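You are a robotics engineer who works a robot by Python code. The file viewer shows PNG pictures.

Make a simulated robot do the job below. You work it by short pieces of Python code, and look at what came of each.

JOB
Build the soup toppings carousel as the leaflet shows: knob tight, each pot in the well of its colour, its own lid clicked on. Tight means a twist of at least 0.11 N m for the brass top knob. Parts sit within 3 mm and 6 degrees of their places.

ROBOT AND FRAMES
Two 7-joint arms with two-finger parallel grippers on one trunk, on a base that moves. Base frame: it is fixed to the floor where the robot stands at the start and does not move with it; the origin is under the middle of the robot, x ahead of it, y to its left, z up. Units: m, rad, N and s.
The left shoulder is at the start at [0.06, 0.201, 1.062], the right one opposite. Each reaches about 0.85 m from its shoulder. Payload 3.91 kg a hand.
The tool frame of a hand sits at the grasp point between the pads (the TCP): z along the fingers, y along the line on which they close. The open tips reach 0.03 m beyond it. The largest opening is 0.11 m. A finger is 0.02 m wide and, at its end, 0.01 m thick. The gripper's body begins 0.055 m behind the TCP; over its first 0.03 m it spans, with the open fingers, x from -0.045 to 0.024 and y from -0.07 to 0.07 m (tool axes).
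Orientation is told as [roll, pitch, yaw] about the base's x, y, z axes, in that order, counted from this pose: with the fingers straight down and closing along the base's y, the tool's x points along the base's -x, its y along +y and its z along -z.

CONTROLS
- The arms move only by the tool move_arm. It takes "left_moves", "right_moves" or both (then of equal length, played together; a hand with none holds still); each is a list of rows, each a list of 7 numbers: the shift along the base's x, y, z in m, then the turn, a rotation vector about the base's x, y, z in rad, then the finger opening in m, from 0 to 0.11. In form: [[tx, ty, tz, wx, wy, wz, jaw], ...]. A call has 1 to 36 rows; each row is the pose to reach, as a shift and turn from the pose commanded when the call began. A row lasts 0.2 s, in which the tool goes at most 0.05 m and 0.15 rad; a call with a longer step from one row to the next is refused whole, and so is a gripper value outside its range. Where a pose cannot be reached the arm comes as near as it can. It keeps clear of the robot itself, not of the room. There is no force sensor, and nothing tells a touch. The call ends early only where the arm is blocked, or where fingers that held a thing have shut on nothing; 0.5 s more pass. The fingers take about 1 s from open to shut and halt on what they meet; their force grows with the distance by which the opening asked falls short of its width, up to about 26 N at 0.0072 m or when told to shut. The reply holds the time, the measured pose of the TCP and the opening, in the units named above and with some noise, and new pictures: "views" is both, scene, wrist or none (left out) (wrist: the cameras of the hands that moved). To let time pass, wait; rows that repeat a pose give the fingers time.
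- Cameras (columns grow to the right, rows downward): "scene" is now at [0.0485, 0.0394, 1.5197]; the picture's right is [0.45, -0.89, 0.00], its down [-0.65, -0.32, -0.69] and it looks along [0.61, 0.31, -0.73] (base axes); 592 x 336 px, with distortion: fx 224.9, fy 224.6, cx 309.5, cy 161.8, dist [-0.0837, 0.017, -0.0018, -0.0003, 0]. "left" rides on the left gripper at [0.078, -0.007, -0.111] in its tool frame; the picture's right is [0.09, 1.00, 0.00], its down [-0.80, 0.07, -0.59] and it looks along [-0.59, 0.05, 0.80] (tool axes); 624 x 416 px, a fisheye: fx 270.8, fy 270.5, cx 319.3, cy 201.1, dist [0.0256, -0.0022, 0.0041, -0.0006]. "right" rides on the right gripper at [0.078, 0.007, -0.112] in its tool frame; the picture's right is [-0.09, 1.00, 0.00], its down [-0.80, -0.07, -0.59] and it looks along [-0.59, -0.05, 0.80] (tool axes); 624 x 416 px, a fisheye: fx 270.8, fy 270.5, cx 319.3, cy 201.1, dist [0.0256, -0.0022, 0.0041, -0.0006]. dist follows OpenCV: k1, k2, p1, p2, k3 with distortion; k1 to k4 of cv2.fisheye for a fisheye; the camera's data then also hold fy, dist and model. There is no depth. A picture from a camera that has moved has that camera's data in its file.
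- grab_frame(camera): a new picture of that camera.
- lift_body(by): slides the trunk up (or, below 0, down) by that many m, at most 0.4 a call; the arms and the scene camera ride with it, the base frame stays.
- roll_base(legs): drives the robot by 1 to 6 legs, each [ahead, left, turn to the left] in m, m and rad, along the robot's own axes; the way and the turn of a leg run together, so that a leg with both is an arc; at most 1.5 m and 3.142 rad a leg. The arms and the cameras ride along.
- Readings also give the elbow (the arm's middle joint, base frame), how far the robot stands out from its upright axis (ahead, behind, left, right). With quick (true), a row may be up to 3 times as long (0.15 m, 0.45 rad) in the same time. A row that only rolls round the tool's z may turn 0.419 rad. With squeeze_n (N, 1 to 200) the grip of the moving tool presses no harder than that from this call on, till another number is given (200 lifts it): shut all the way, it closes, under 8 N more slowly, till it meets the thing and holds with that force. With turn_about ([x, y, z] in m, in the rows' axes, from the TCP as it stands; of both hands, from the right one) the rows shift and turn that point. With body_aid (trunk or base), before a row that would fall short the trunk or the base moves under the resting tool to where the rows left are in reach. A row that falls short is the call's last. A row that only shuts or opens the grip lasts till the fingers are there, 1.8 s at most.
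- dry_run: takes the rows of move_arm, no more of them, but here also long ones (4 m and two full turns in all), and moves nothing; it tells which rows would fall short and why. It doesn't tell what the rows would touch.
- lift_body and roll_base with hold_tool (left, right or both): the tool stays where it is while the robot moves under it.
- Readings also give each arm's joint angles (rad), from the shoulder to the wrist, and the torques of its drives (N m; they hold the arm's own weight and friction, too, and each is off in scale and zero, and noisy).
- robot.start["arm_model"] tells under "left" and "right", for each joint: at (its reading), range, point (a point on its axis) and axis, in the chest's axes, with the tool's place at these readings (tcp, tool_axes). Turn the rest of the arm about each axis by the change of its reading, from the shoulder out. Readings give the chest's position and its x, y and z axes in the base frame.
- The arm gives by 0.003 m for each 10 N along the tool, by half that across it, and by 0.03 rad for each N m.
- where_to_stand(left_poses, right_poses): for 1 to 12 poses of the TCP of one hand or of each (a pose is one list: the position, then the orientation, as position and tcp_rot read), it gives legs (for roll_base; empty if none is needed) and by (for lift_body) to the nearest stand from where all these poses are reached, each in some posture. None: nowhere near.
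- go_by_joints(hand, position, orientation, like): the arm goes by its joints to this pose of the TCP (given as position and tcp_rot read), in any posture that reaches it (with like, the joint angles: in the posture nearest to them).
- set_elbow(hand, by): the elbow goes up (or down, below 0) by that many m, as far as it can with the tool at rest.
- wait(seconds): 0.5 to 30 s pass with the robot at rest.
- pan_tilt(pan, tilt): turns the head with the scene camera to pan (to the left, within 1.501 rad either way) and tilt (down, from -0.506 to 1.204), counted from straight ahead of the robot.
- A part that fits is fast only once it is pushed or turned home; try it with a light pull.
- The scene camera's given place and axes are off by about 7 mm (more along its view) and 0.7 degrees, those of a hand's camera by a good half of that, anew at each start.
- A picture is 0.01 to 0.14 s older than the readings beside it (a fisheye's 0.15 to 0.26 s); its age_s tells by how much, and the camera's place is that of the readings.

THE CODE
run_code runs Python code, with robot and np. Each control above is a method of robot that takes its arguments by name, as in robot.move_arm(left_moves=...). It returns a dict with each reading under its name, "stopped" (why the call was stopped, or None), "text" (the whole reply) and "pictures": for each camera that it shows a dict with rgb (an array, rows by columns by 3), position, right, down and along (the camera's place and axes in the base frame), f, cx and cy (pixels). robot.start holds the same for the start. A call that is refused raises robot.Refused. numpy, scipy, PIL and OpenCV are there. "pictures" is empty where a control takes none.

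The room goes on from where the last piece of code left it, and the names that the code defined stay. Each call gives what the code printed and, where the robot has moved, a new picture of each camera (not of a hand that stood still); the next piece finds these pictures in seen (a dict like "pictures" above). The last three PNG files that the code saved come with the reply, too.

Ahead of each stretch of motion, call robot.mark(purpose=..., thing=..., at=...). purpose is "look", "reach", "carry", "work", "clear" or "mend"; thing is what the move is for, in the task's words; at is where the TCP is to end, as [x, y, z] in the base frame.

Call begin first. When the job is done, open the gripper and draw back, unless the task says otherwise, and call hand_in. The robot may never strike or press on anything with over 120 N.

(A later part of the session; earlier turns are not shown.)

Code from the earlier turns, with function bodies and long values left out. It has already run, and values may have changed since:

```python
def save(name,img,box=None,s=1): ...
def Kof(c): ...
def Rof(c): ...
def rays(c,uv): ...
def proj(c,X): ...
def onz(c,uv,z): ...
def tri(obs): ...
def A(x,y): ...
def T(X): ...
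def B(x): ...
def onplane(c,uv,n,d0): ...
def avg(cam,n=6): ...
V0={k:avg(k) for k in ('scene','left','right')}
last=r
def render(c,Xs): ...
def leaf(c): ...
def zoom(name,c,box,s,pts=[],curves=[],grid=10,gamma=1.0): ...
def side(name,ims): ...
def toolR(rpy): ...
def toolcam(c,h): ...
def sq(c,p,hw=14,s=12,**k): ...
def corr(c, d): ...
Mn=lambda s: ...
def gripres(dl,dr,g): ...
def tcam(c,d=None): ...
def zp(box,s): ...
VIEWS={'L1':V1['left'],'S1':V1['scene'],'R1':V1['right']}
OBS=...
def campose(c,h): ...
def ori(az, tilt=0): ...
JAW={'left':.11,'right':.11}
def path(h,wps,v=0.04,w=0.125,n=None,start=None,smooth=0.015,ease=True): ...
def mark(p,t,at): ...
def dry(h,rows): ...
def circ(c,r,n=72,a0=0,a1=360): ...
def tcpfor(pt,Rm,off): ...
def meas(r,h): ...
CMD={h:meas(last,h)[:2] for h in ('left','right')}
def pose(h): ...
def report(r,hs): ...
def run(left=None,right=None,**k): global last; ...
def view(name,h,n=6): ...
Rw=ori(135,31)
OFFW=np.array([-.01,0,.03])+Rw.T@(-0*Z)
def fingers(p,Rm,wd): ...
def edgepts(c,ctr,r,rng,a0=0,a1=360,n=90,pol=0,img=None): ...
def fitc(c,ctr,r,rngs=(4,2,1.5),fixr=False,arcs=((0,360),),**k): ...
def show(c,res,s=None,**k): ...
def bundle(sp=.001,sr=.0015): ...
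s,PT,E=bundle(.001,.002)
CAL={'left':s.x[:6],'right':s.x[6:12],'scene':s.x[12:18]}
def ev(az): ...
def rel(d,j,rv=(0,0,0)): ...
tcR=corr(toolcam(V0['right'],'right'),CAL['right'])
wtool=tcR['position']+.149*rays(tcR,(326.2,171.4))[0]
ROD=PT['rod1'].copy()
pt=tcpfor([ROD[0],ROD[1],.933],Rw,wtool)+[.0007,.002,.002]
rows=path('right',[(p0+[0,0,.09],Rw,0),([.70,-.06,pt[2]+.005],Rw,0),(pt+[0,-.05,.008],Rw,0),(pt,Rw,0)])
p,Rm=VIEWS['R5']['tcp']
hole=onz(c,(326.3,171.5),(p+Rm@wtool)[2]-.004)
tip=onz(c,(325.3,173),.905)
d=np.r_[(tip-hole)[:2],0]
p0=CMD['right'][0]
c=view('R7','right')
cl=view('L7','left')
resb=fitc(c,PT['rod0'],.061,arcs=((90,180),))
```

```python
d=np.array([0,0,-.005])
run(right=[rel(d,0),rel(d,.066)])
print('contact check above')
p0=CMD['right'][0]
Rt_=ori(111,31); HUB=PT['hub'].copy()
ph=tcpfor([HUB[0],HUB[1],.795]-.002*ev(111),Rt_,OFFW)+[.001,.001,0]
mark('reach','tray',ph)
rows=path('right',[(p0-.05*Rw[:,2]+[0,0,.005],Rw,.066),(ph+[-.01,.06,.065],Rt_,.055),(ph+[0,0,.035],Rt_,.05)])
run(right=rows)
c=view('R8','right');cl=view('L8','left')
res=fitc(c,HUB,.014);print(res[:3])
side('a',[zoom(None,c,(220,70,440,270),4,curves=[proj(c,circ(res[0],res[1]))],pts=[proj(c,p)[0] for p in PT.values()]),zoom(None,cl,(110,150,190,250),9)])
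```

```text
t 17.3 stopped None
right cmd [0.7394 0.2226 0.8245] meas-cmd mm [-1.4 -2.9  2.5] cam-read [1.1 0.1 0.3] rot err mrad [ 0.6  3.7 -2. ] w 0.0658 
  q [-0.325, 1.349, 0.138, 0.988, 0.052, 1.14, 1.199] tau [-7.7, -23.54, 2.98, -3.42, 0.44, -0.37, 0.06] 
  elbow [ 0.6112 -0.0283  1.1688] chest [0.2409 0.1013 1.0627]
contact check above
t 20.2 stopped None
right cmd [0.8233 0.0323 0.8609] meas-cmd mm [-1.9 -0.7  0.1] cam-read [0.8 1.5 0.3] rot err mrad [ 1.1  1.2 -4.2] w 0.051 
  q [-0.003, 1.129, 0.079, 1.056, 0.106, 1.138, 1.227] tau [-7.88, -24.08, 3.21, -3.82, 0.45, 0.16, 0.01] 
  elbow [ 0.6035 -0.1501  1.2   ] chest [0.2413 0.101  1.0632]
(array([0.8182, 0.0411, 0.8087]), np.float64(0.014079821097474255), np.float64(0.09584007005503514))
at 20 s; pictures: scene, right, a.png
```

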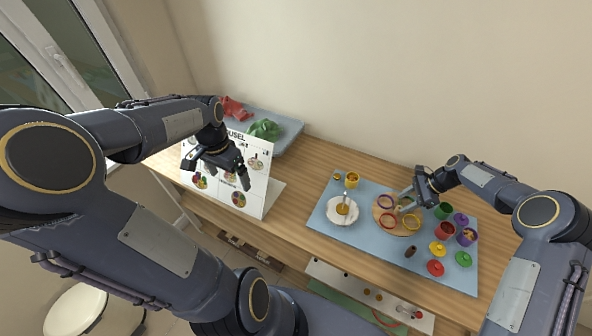

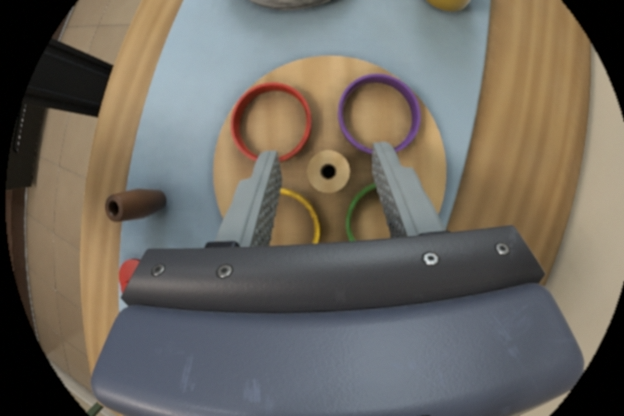

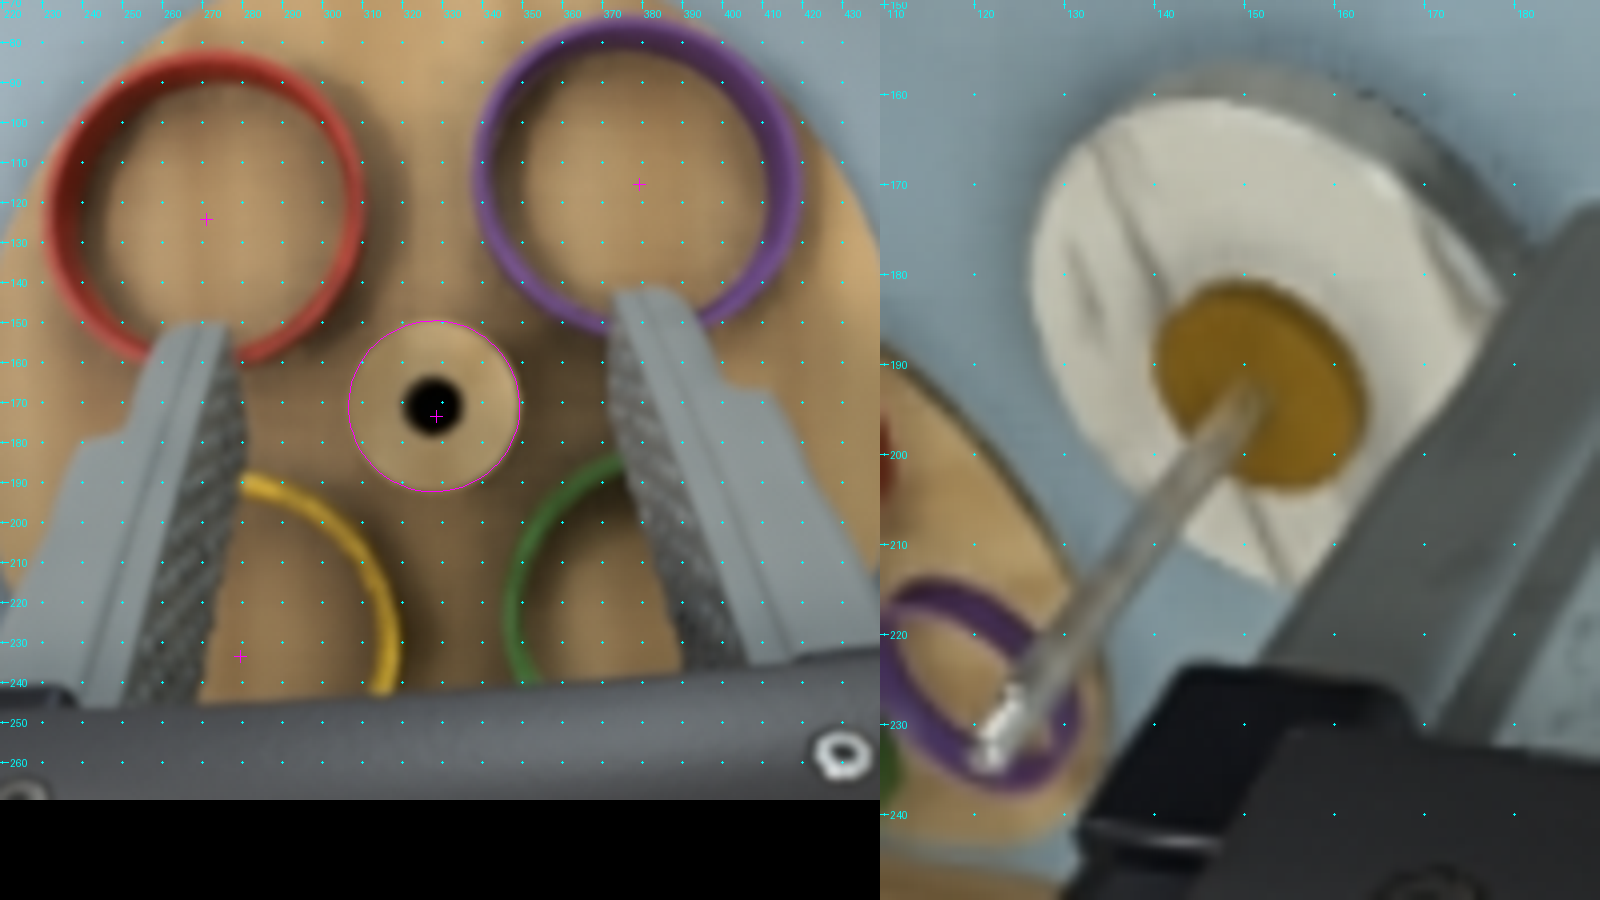

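```python
OBS['hub']['R8']=tuple(proj(c,res[0])[0])
ims=[]
for n in ('wr','wp'):
    rs=fitc(c,PT[n],.0315,rngs=(2,1.5,1.5),arcs=((0,230),));print(n,rs[:3]);OBS[n]['R8']=tuple(proj(c,rs[0])[0]);ims.append(show(c,rs))
rs=fitc(c,onz(c,(114.5,207.5),PT['sleeve'][2]),.005,rngs=(2,1.5));print(rs[:3]);ims.append(show(c,rs,gamma=.6));OBS['sleeve']['R8']=tuple(proj(c,rs[0])[0])
rs=fitc(c,[*HUB[:2],.777],.095,rngs=(4,2),arcs=((0,220),));print('tray',rs[:3]);ims.append(show(c,rs))
side('b',ims)
p0=CMD['right'][0]
rows=path('right',[(p0+[0,0,-.035]+.001*ev(111),Rt_,.042)],n=5); rows.append(rows[-1][:6]+[0.])
run(right=rows,squeeze_n=200)
c=view('R9','right')
res=fitc(c,HUB,.014);print(res[:3],proj(c,res[0]))
zoom('a',c,(220,70,440,270),4,curves=[proj(c,circ(res[0],res[1]))])
```

```text
wr (array([0.7655, 0.0657, 0.7868]), np.float64(0.030463905562960594), np.float64(0.18347977062681572))
wp (array([0.8429, 0.0925, 0.7869]), np.float64(0.031468900297702315), np.float64(0.36752039340684106))
(array([ 0.6731, -0.026 ,  0.8314]), np.float64(0.005483327989176539), np.float64(0.1580155989888503))
tray (array([0.8181, 0.0411, 0.777 ]), np.float64(0.0956102327444286), np.float64(0.11903970299153403))
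t 22.0 stopped None
right cmd [0.823  0.0332 0.8259] meas-cmd mm [-1.8 -1.3  1.3] cam-read [-0.8  0.1 -2.1] rot err mrad [ 1.3  0.1 -4.5] w 0.0274 
  q [0.012, 1.192, 0.075, 1.047, 0.106, 1.089, 1.201] tau [-8.24, -24.97, 2.91, -3.5, 0.46, 0.18, 0.06] 
  elbow [ 0.6136 -0.1508  1.1791] chest [0.2414 0.1009 1.0632]
(array([0.8185, 0.0385, 0.8087]), np.float64(0.014021337573489025), np.float64(0.18075019973443845)) [[326.3601 175.8597]]
at 22 s; pictures: scene, right, b.png, a.png
```

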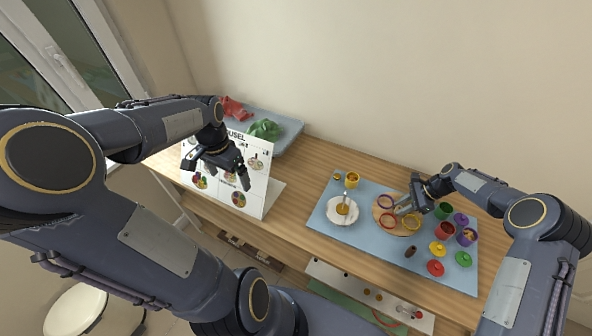

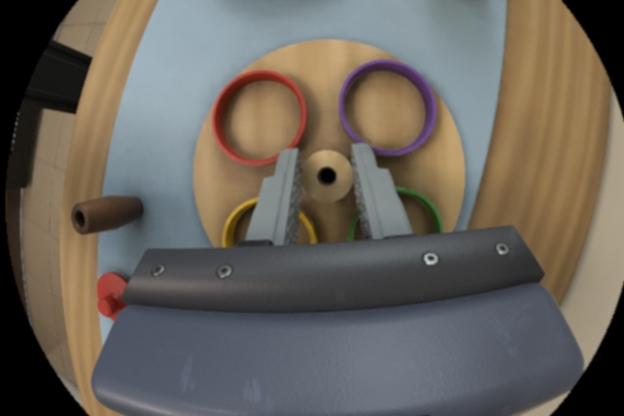

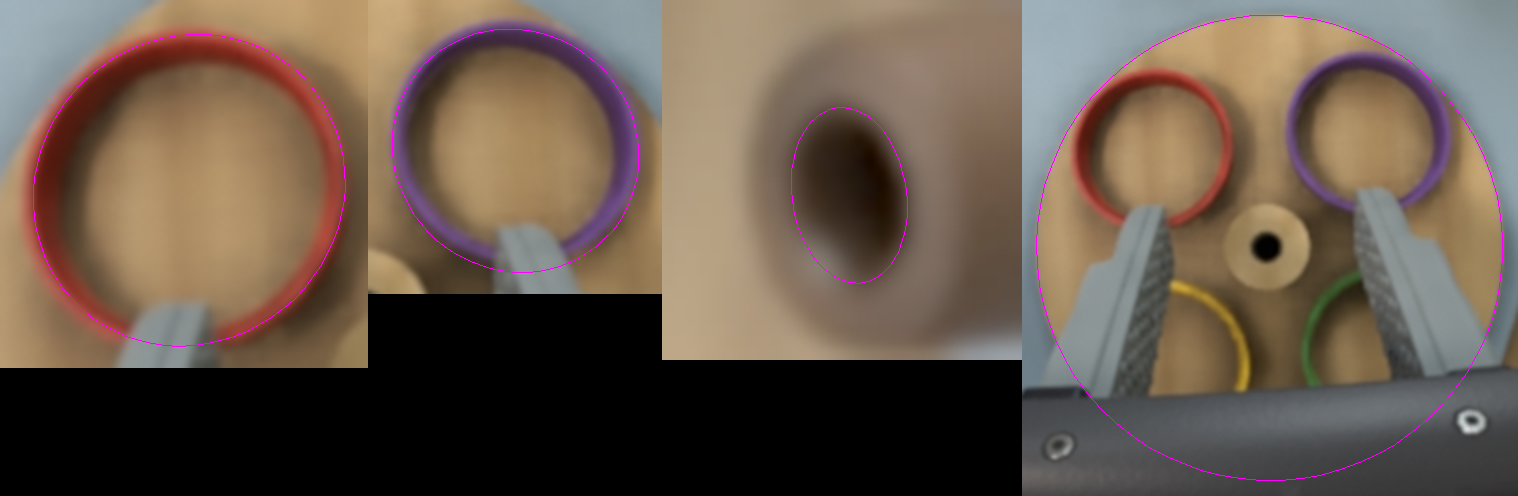

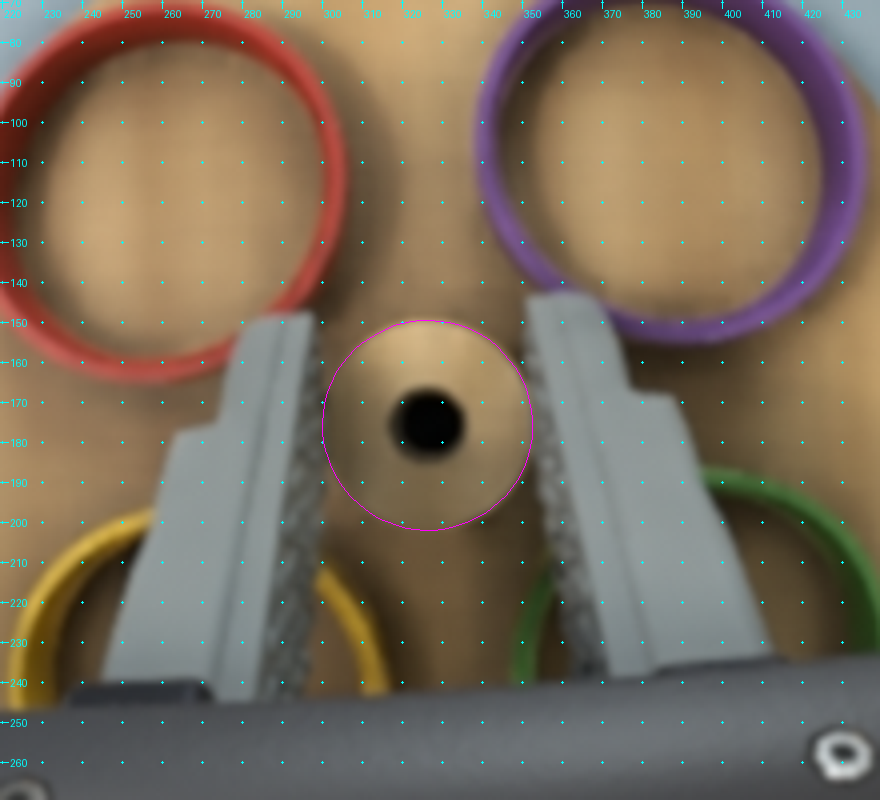

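```python
del OBS['wr']['R8'],OBS['wp']['R8']
p,Rm=VIEWS['R9']['tcp']; htool=Rm.T@(res[0]-p); print(htool)
rt9=fitc(c,[*res[0][:2],.777],.0956,rngs=(4,2),arcs=((0,220),));print('tray',rt9[:3],proj(c,rt9[0]))
RODC=np.array([.7394,.2226,0])+Rw@wtool; print(RODC)
Rt2=ori(90,31); p0=CMD['right'][0]
pt=RODC-Rt2@htool; pt[2]=.979
rows=path('right',[(p0+[0,0,.06],Rt_,0),([p0[0]-.02,p0[1]+.04,.99],ori(103,31),0),(pt+[.01,-.02,.008],Rt2,0),(pt,Rt2,0)],v=.03)
dry('right',rows)
mark('carry','tray',pt-[0,0,.125])
run(right=rows)
c=view('R10','right');cl=view('L10','left');cs=view('S10','scene')
p,Rm=VIEWS['R10']['tcp']; hb=p+Rm@htool
res=fitc(c,hb,.014);print(res[:3],proj(c,res[0]))
rt=fitc(c,hb-[0,0,.0317],.0956,rngs=(4,2),arcs=((-20,200),));print('tray',rt[:3],proj(c,rt[0]))
side('a',[zoom(None,c,(290,140,365,215),11,pts=[proj(c,[.7307,.228,.91])[0]]),zoom(None,cl,(40,170,190,320),5,pts=[proj(cl,PT['rod1'])[0]])])
```

```text
[-0.0034 -0.0002  0.0195]
tray (array([0.8185, 0.0385, 0.777 ]), np.float64(0.09563374192131872), np.float64(0.12713268889894708)) [[327.466  175.5576]]
[ 0.7325  0.2292 -0.0232]
14 every row is in reach
t 25.6 stopped None
right cmd [0.7327 0.2221 0.979 ] meas-cmd mm [-0.2  0.6  0.9] cam-read [ 1.8  0.5 -0.5] rot err mrad [-1.6  3.1  3.1] w 0.0274 
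  q [-0.478, 0.867, 0.035, 1.421, 0.202, 0.777, 1.925] tau [-6.12, -20.58, 2.7, -4.91, 0.42, -0.24, 0.0] 
  elbow [ 0.5248 -0.0678  1.3104] chest [0.2411 0.1015 1.063 ]
(array([0.7323, 0.2297, 0.9614]), np.float64(0.01402086392009378), np.float64(0.11747371051621484)) [[326.4083 175.8343]]
tray (array([0.7319, 0.2293, 0.9297]), np.float64(0.09583624521320439), np.float64(0.1638667281179368)) [[327.065  175.9636]]
at 26 s; pictures: scene, right, a.png
```

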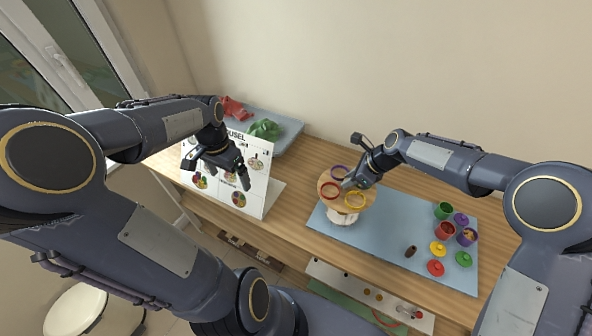

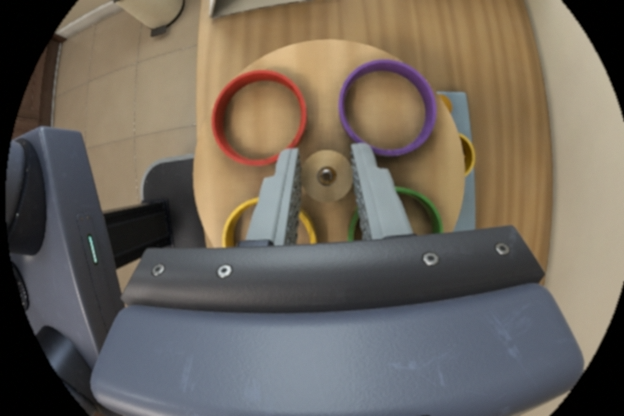

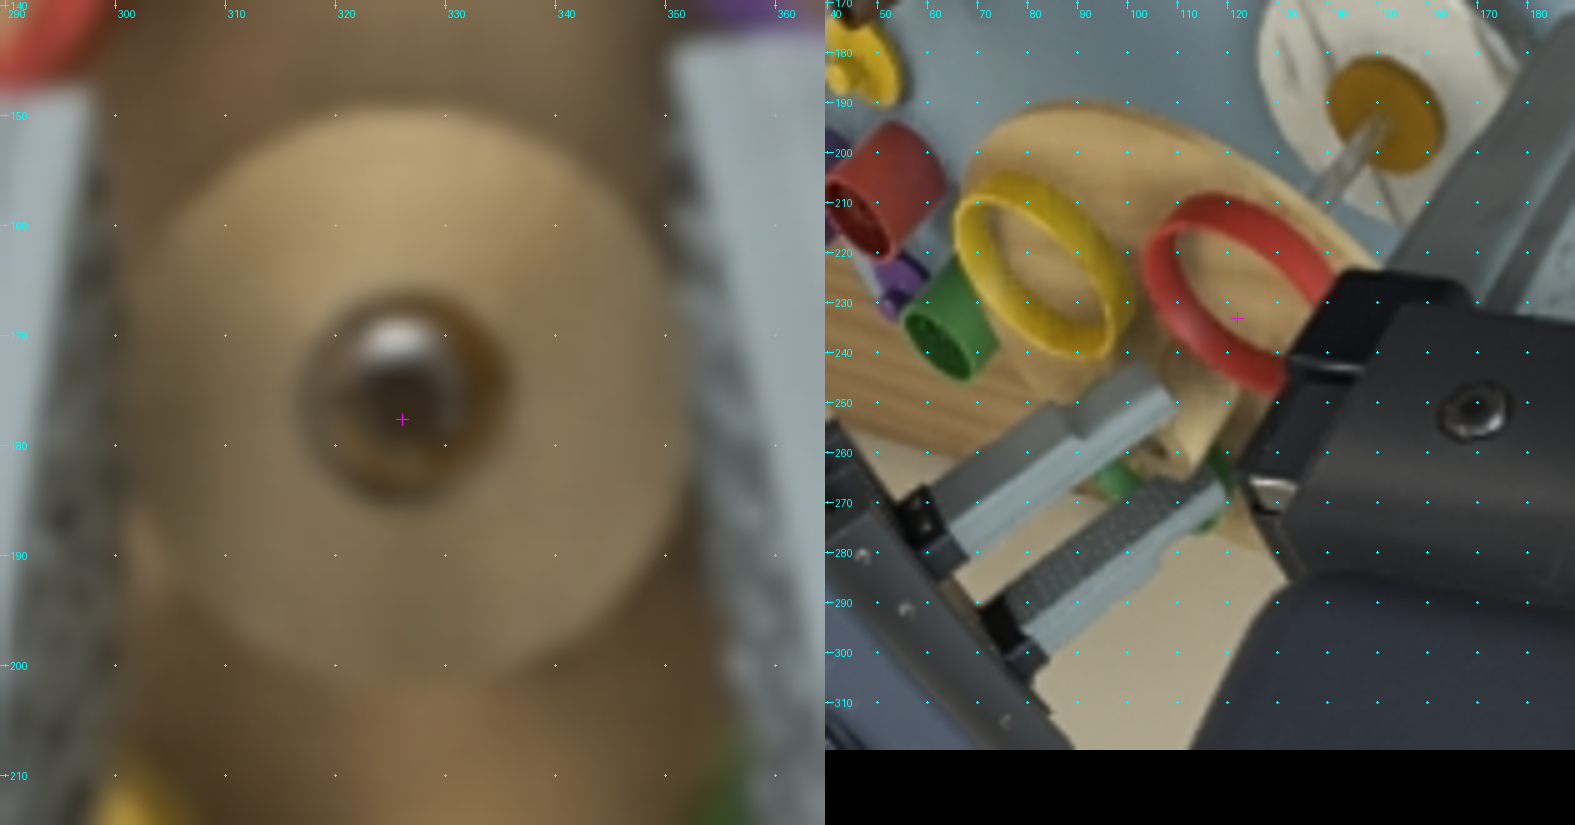

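```python
tip=onz(c,(325.3,174.7),.908); d=np.r_[(tip-rt[0])[:2],0]; print(tip,d)
run(right=[rel(d+[0,0,-z],0) for z in (.003,.009,.015,.022,.031,.042,.054,.064)])
c=view('R11','right');cl=view('L11','left')
p,Rm=VIEWS['R11']['tcp']; hb=p+Rm@htool
res=fitc(c,hb,.014);print(res[:3],proj(c,res[0]))
rt=fitc(c,hb-[0,0,.0317],.0956,rngs=(4,2),arcs=((-20,200),));print('tray',rt[:3],proj(c,rt[0]))
side('a',[zoom(None,c,(290,140,365,215),11),zoom(None,cl,(40,140,190,290),5,pts=[proj(cl,PT['rod1'])[0]])])
```

```text
[0.7302 0.2301 0.908 ] [-0.0017  0.0008  0.    ]
t 27.6 stopped None
right cmd [0.731  0.2229 0.915 ] meas-cmd mm [-0.6 -1.5  0.7] cam-read [ 1.9  0.9 -0.2] rot err mrad [-1.6 -1.9  1.3] w 0.0274 
  q [-0.428, 0.969, 0.051, 1.47, 0.22, 0.632, 1.845] tau [-7.04, -19.84, 3.88, -3.49, 0.43, 0.44, 0.04] 
  elbow [ 0.5504 -0.0592  1.2809] chest [0.2415 0.1015 1.063 ]
(array([0.7303, 0.2284, 0.8972]), np.float64(0.014009171758863688), np.float64(0.154223071857276)) [[326.4774 175.8384]]
tray (array([0.7305, 0.2283, 0.8655]), np.float64(0.09564314071427797), np.float64(0.13884173772181047)) [[327.6682 175.577 ]]
at 28 s; pictures: scene, right, a.png
```

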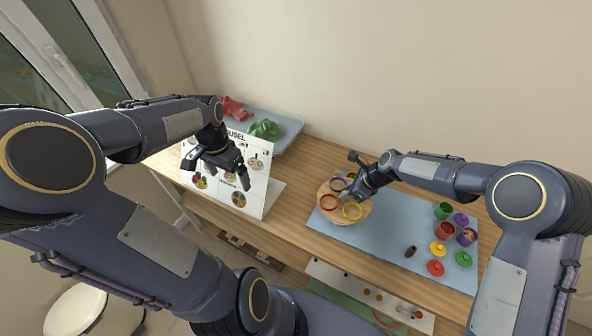

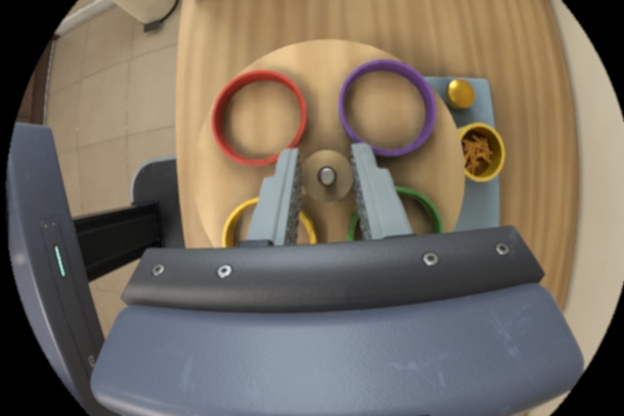

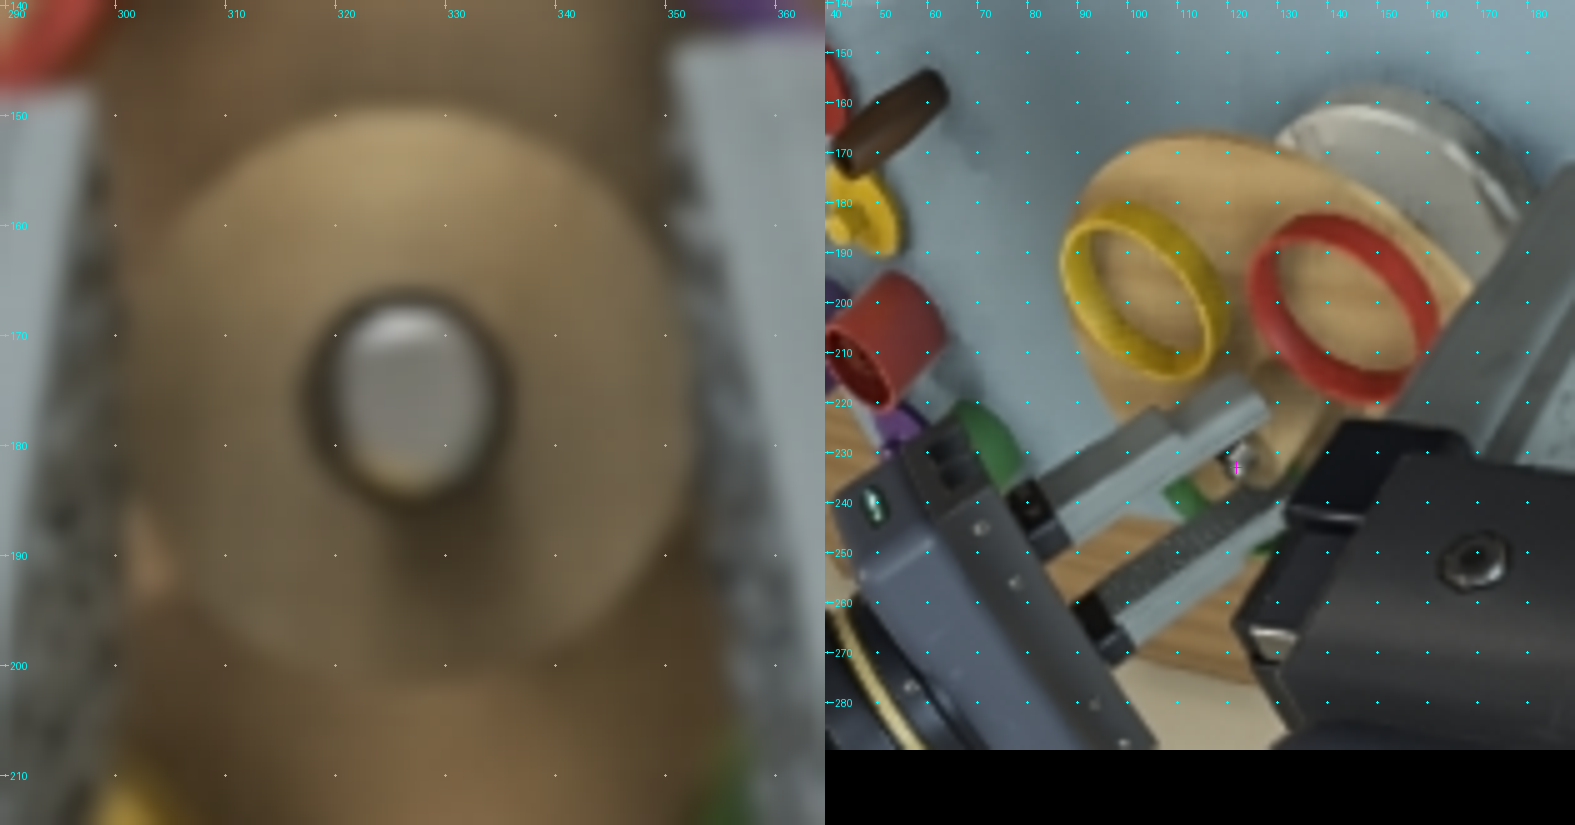

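```python
ims=[]
rk=fitc(c,onz(c,(461,93.5),.785),.0145,rngs=(2,1.5));print(rk[:3]);ims.append(show(c,rk))
for v,uv in (('R7',(535,222)),('R6',(489,210)),('R5',(462,205))):
    cc=tcam(VIEWS[v]);rk=fitc(cc,onz(cc,uv,.785),.0145,rngs=(2,1.5));print(rk[:3]);ims.append(show(cc,rk))
side('b',ims)
p0=CMD['right'][0]
run(right=path('right',[([p0[0],p0[1],.8548],Rt2,0)],n=7))
c=view('R12','right');cl=view('L12','left')
side('a',[zoom(None,c,(290,140,365,215),11),zoom(None,cl,(70,120,220,270),5,pts=[proj(cl,PT['rod1'])[0]])])
```

```text
(array([0.8737, 0.3054, 0.785 ]), np.float64(0.01546406397253318), np.float64(0.18078117680927147))
(array([0.8758, 0.3067, 0.785 ]), np.float64(0.015724476302146902), np.float64(0.10573737501736592))
(array([0.8776, 0.3059, 0.785 ]), np.float64(0.015853580929838455), np.float64(0.15402124453188026))
(array([0.8759, 0.3054, 0.785 ]), np.float64(0.01586389073774972), np.float64(0.08773361175729749))
t 29.2 stopped None
right cmd [0.731  0.2229 0.8548] meas-cmd mm [-0.1 -2.2  2.4] cam-read [ 1.9  1.  -0.1] rot err mrad [ 0.4 -0.8  3.3] w 0.0274 
  q [-0.375, 1.086, 0.07, 1.468, 0.232, 0.527, 1.772] tau [-6.35, -19.11, 2.1, -2.97, 0.13, -0.1, 0.08] 
  elbow [ 0.5765 -0.0544  1.247 ] chest [0.241  0.1014 1.0631]
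at 29 s; pictures: scene, right, b.png, a.png
```

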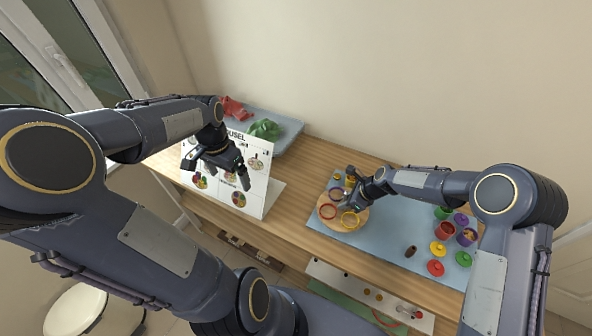

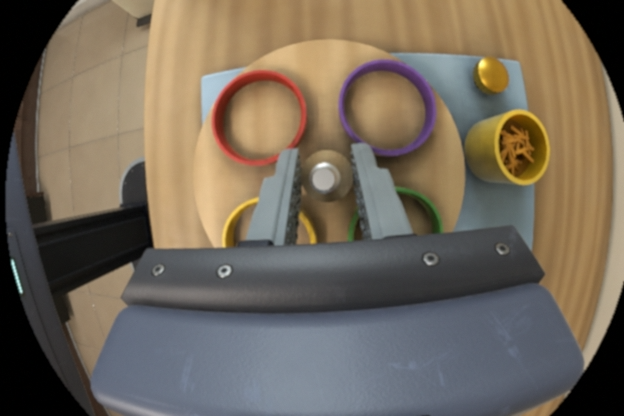

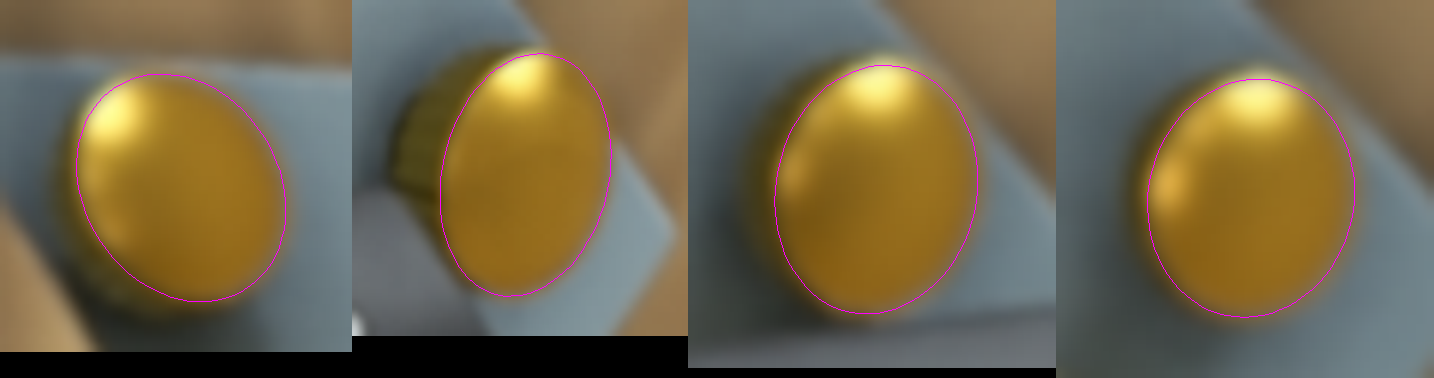

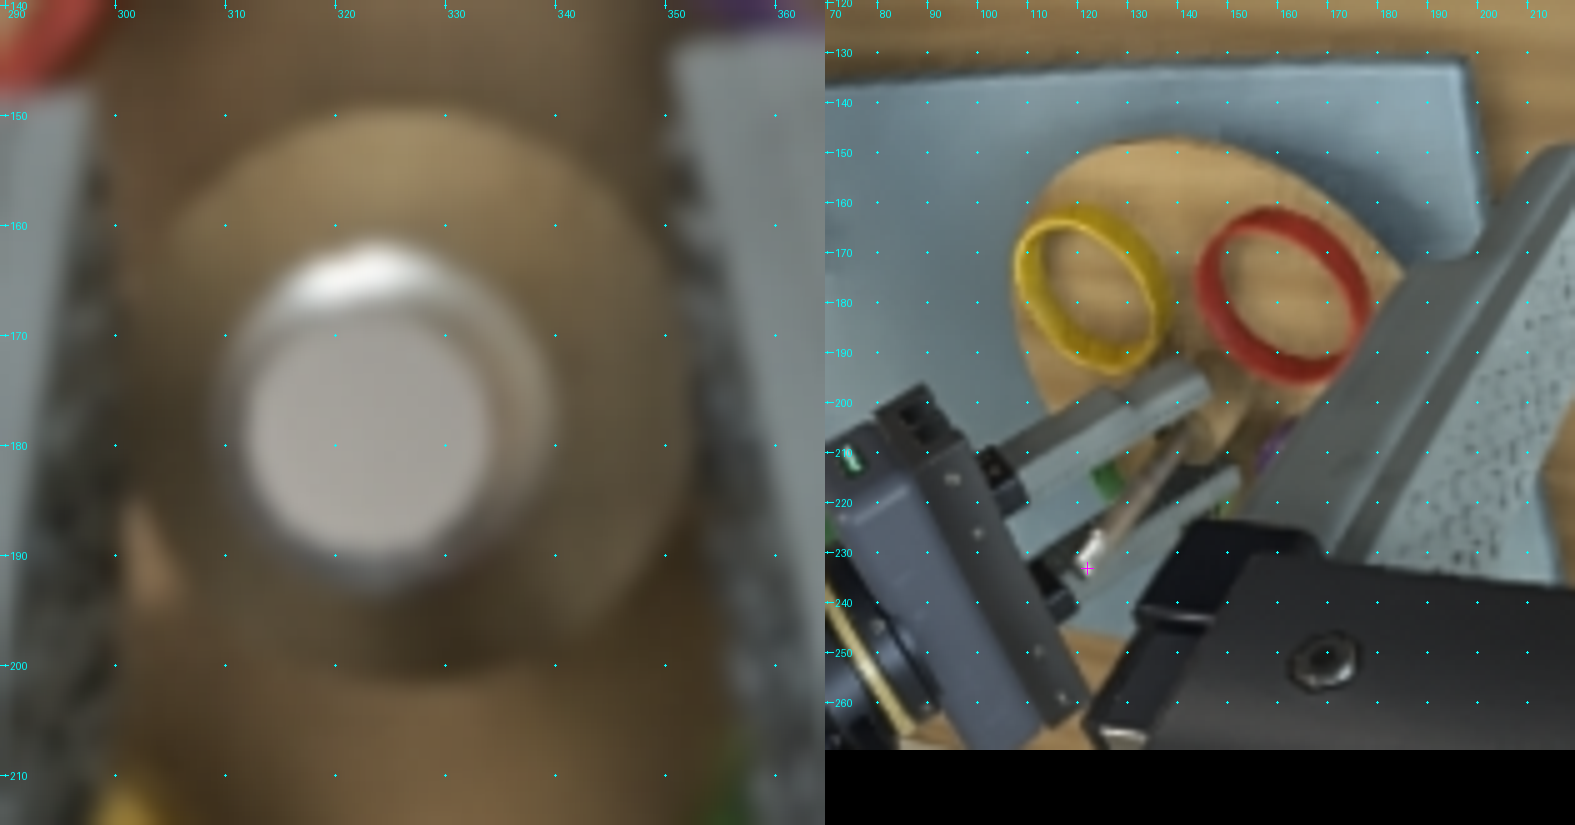

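```python
p0=CMD['right'][0]; SL=np.array([.6745,-.0268,.831])
ps=tcpfor([SL[0],SL[1],.794]-.001*ev(90),Rt2,OFFW)+[.001,.001,0]
mark('reach','wooden sleeve',ps)
JAW['right']=.046
rows=[rel([0,0,0],.046)]+path('right',[(p0-.06*Rt2[:,2],Rt2,.046),(ps+[.005,.03,.075],Rt2,.046),(ps+[0,0,.045],Rt2,.046)])
dry('right',rows)
run(right=rows)
c=view('R13','right');cl=view('L13','left');cs=view('S13','scene')
res=fitc(c,SL,.0055,rngs=(4,2,1.5));print(res[:3],proj(c,res[0]))
side('a',[zoom(None,c,(270,120,390,230),6,curves=[proj(c,circ(res[0],res[1]))],gamma=.7),zoom(None,cl,(90,130,220,260),6,pts=[proj(cl,[*PT['rod1'][:2],z])[0] for z in (.8387,.908)])])
c9=tcam(VIEWS['R9'])
side('b',[zoom(None,c9,(60,180,160,250),10,gamma=.7,curves=[proj(c9,circ([.6735,-.0285,z],rr)) for z,rr in ((.831,.0095),(.80,.0125),(.771,.0095))]),zoom(None,cs,(305,170,385,245),9)])
```

```text
11 every row is in reach
t 32.5 stopped None
right cmd [ 0.6755 -0.0337  0.8699] meas-cmd mm [-2.2 -3.  -0.3] cam-read [0.3 0.6 0.8] rot err mrad [2.6 1.1 3.8] w 0.0465 
  q [0.208, 0.684, 0.117, 1.904, 0.211, 0.593, 1.271] tau [-5.58, -18.02, 2.52, -2.17, 0.22, 0.16, 0.05] 
  elbow [ 0.5064 -0.236   1.2936] chest [0.2402 0.1007 1.061 ]
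(array([ 0.6745, -0.0274,  0.831 ]), np.float64(0.0046369432851800126), np.float64(0.29847598966197514)) [[329.2672 171.891 ]]
at 33 s; pictures: scene, right, a.png, b.png
```

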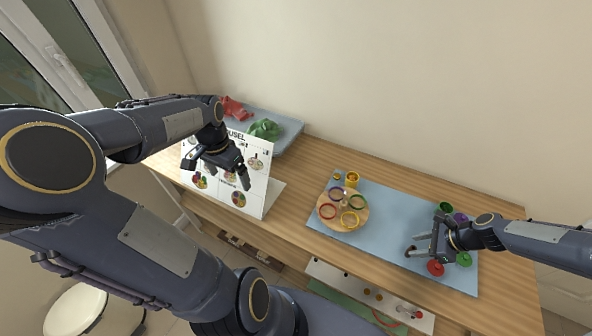

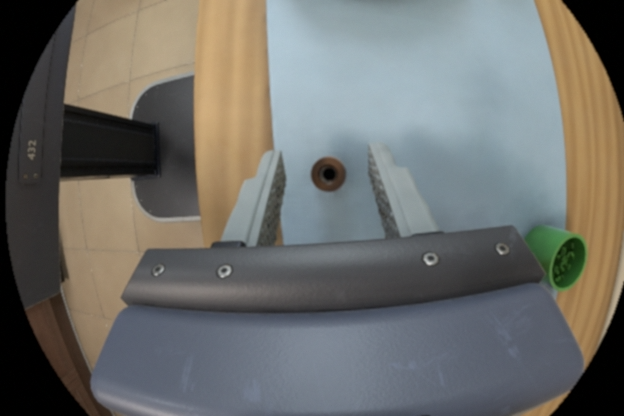

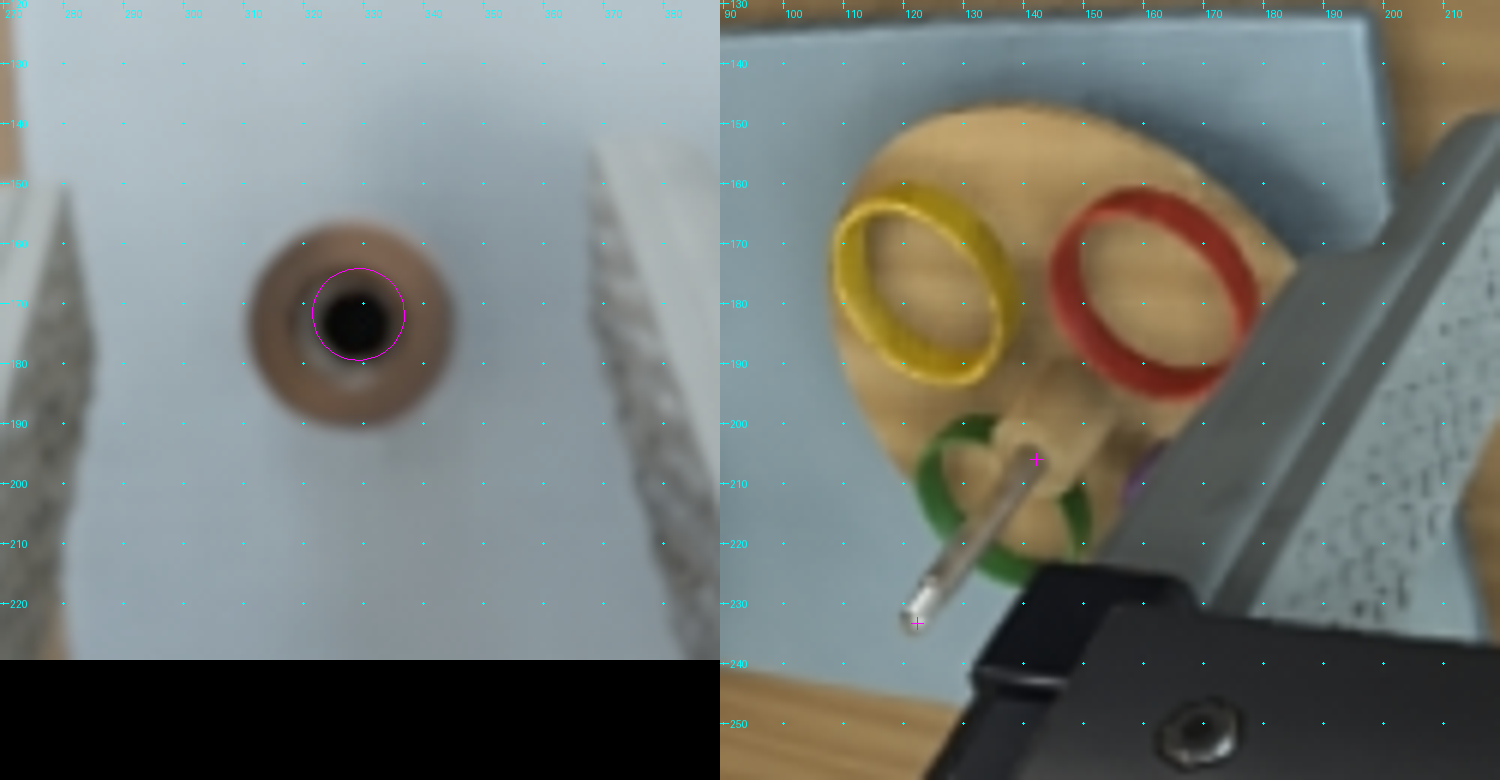

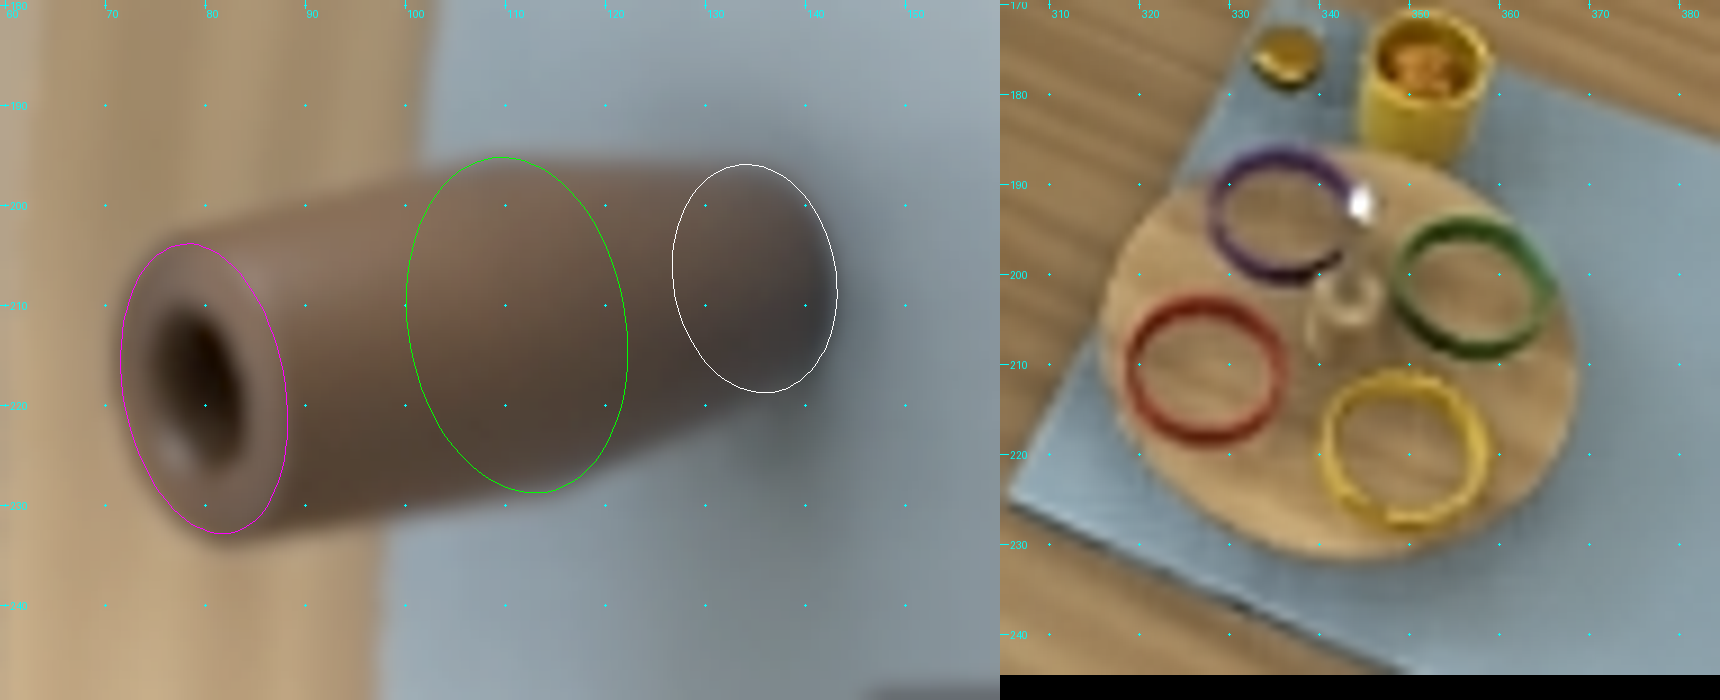

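```python
res=fitc(c,[*SL[:2],.82],.0112,rngs=(4,2,1.5));print(res[:3],proj(c,res[0]))
p,Rm=VIEWS['R13']['tcp']; cor=p+Rm@OFFW; d=np.r_[(res[0]-.0015*ev(90)-cor)[:2],-.049]; print(cor,d)
p0=CMD['right'][0]
rows=path('right',[(p0+d,Rt2,.038)],n=5); rows.append(rows[-1][:6]+[0.])
run(right=rows,squeeze_n=20)
c=view('R14','right')
res=fitc(c,[*SL[:2],.831],.0102,rngs=(4,2,1.5),arcs=((40,140),(220,320)));print(res[:3],proj(c,res[0]))
p,Rm=VIEWS['R14']['tcp']; stool=Rm.T@(res[0]-p); print(stool)
im1=zoom(None,c,(290,140,365,215),10,curves=[proj(c,circ(res[0],res[1]))],gamma=.7)
zpick=CMD['right'][0][2]
RODC=np.array([.731,.2229,0])+Rt2@htool
if .019<last['right_width']<.026:
    p0=CMD['right'][0]; pt=RODC-Rt2@stool; pt[2]=zpick+.153
    mark('carry','wooden sleeve',pt-[0,0,.085])
    run(right=path('right',[(p0+[0,0,.06],Rt2,0),([.71,.12,pt[2]+.012],Rt2,0),(pt+[0,-.025,.008],Rt2,0),(pt,Rt2,0)],v=.035))
    c=view('R15','right');cl=view('L15','left')
    side('a',[im1,zoom(None,c,(290,140,365,215),10,gamma=.7)])
    zoom('b',cl,(70,190,170,300),8,pts=[proj(cl,[*PT['rod1'][:2],z])[0] for z in (.8387,.908,.924,.984)])
```

```text
(array([ 0.6734, -0.0286,  0.82  ]), np.float64(0.011202584084584752), np.float64(0.1009293943060746)) [[327.9876 173.9968]]
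[ 0.6732 -0.0297  0.8387] [ 0.0002 -0.0003 -0.049 ]
t 35.2 stopped None
right cmd [ 0.6757 -0.034   0.8209] meas-cmd mm [-1.1 -3.8  0.9] cam-read [-0.4  0.2  1. ] rot err mrad [0.2 1.7 0.2] w 0.0239 
  q [0.255, 0.808, 0.12, 1.881, 0.216, 0.499, 1.204] tau [-5.66, -17.58, 3.3, -1.79, 0.33, 0.09, 0.03] 
  elbow [ 0.5327 -0.2409  1.2598] chest [0.2402 0.1007 1.061 ]
(array([ 0.6742, -0.0282,  0.831 ]), np.float64(0.010466713951510616), np.float64(0.09792675576061684)) [[324.2478 170.6517]]
[ 0.013  -0.0004 -0.003 ]
t 38.1 stopped None
right cmd [0.7311 0.2204 0.9739] meas-cmd mm [-1.3 -1.2 -0.6] cam-read [-0.   0.1  0.9] rot err mrad [ 0.   3.  -2.1] w 0.0239 
  q [-0.442, 0.869, 0.084, 1.443, 0.157, 0.745, 1.95] tau [-6.01, -20.62, 3.11, -4.19, 0.41, -0.34, 0.0] 
  elbow [ 0.532  -0.0713  1.3053] chest [0.2386 0.1012 1.063 ]
at 38 s; pictures: scene, right, a.png, b.png
```

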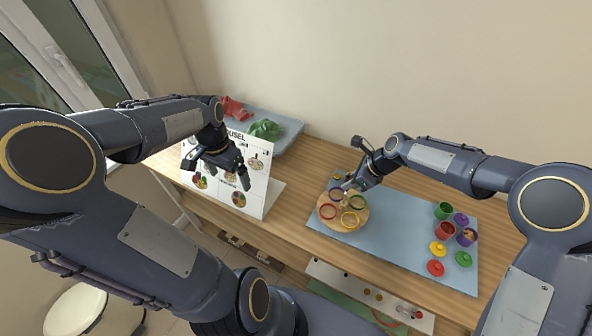

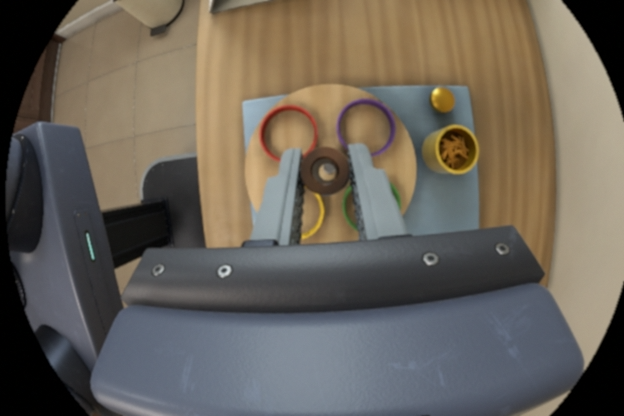

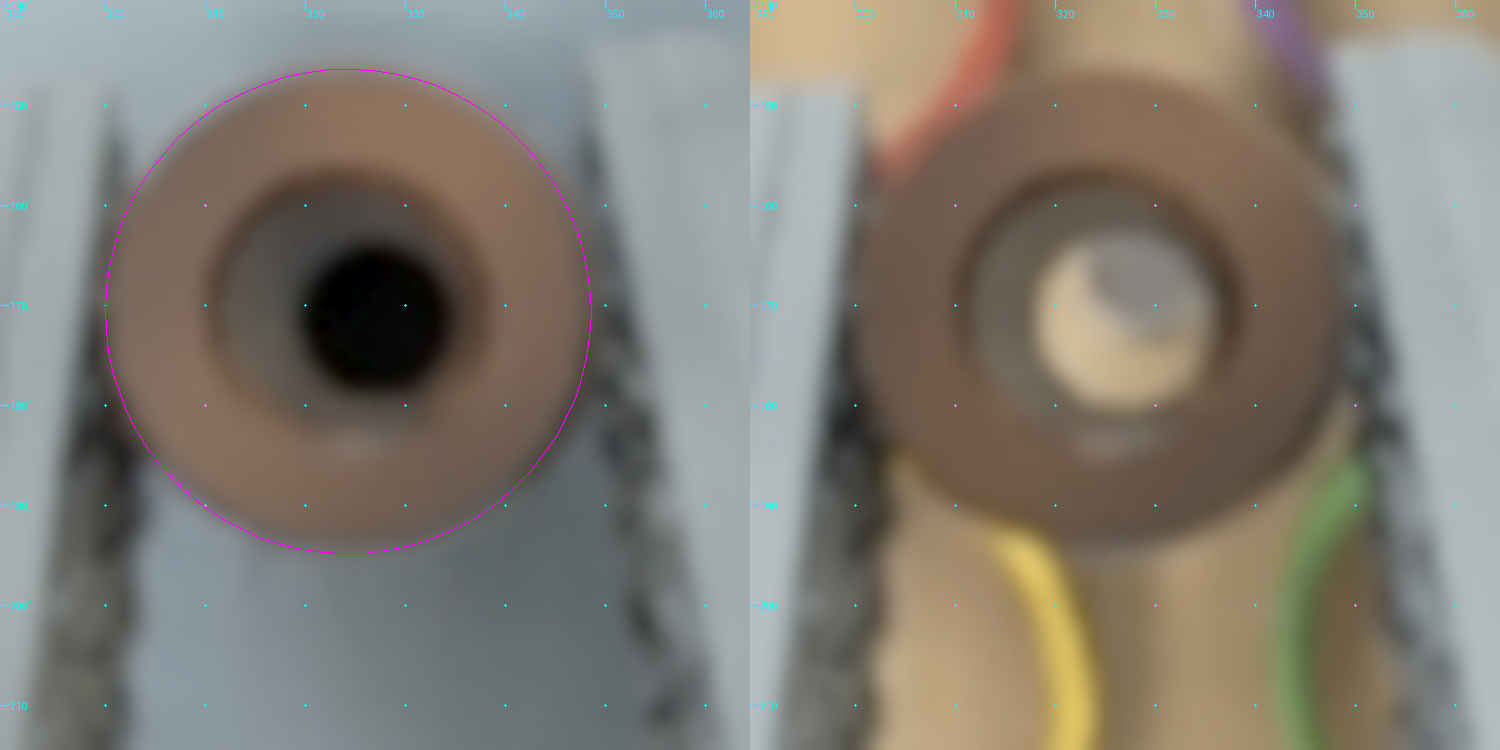

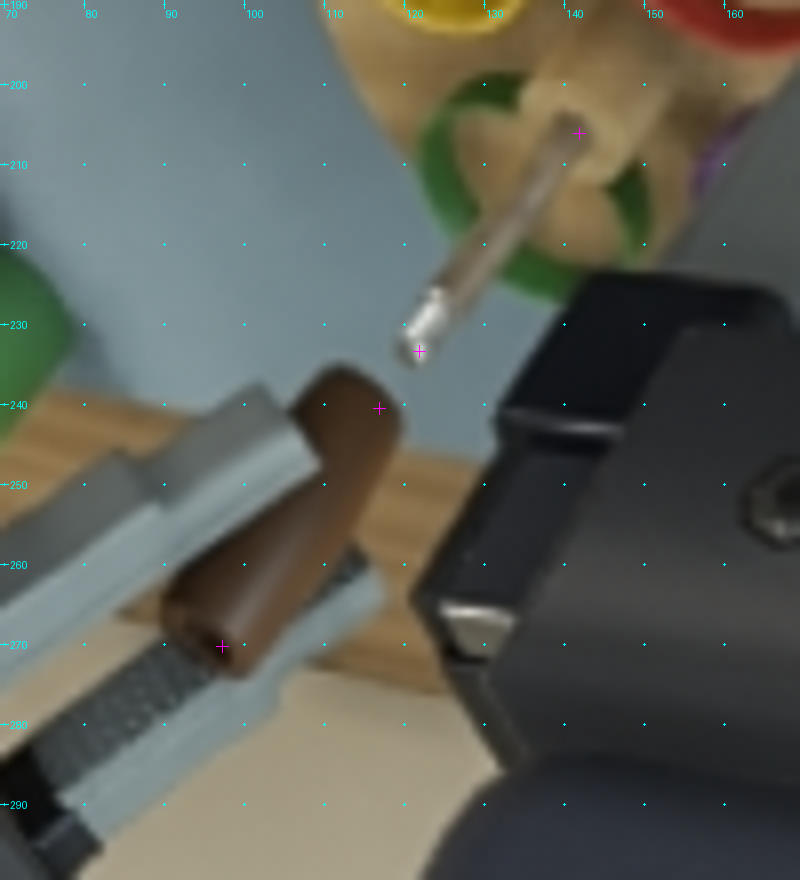

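```python
tip=onz(c,(328.8,166.9),.908); hole=onz(c,(326.9,171.4),.923); d=np.r_[(tip-hole)[:2],0]; print(tip,hole,d)
run(right=[rel(d+[0,0,-z],0) for z in (.002,.007,.014,.022,.032,.046,.062,.075,.082,.0855)])
c=view('R16','right');cl=view('L16','left')
side('a',[zoom(None,c,(290,140,365,215),10,gamma=.7),zoom(None,cl,(80,160,180,260),8,pts=[proj(cl,[*PT['rod1'][:2],z])[0] for z in (.8387,.908)])])
```

```text
[0.7306 0.2322 0.908 ] [0.7294 0.2289 0.923 ] [0.0013 0.0032 0.    ]
t 40.7 stopped None
right cmd [0.7324 0.2236 0.8884] meas-cmd mm [-0.9 -3.2 -0.2] cam-read [-0.4 -1.4  0.2] rot err mrad [ 1.3 -0.8 -2.5] w 0.0215 
  q [-0.379, 1.023, 0.096, 1.475, 0.175, 0.571, 1.85] tau [-7.72, -19.13, 3.8, -3.67, 0.39, -0.35, 0.02] 
  elbow [ 0.5637 -0.063   1.2627] chest [0.2385 0.1008 1.0629]
at 41 s; pictures: scene, right, a.png
```

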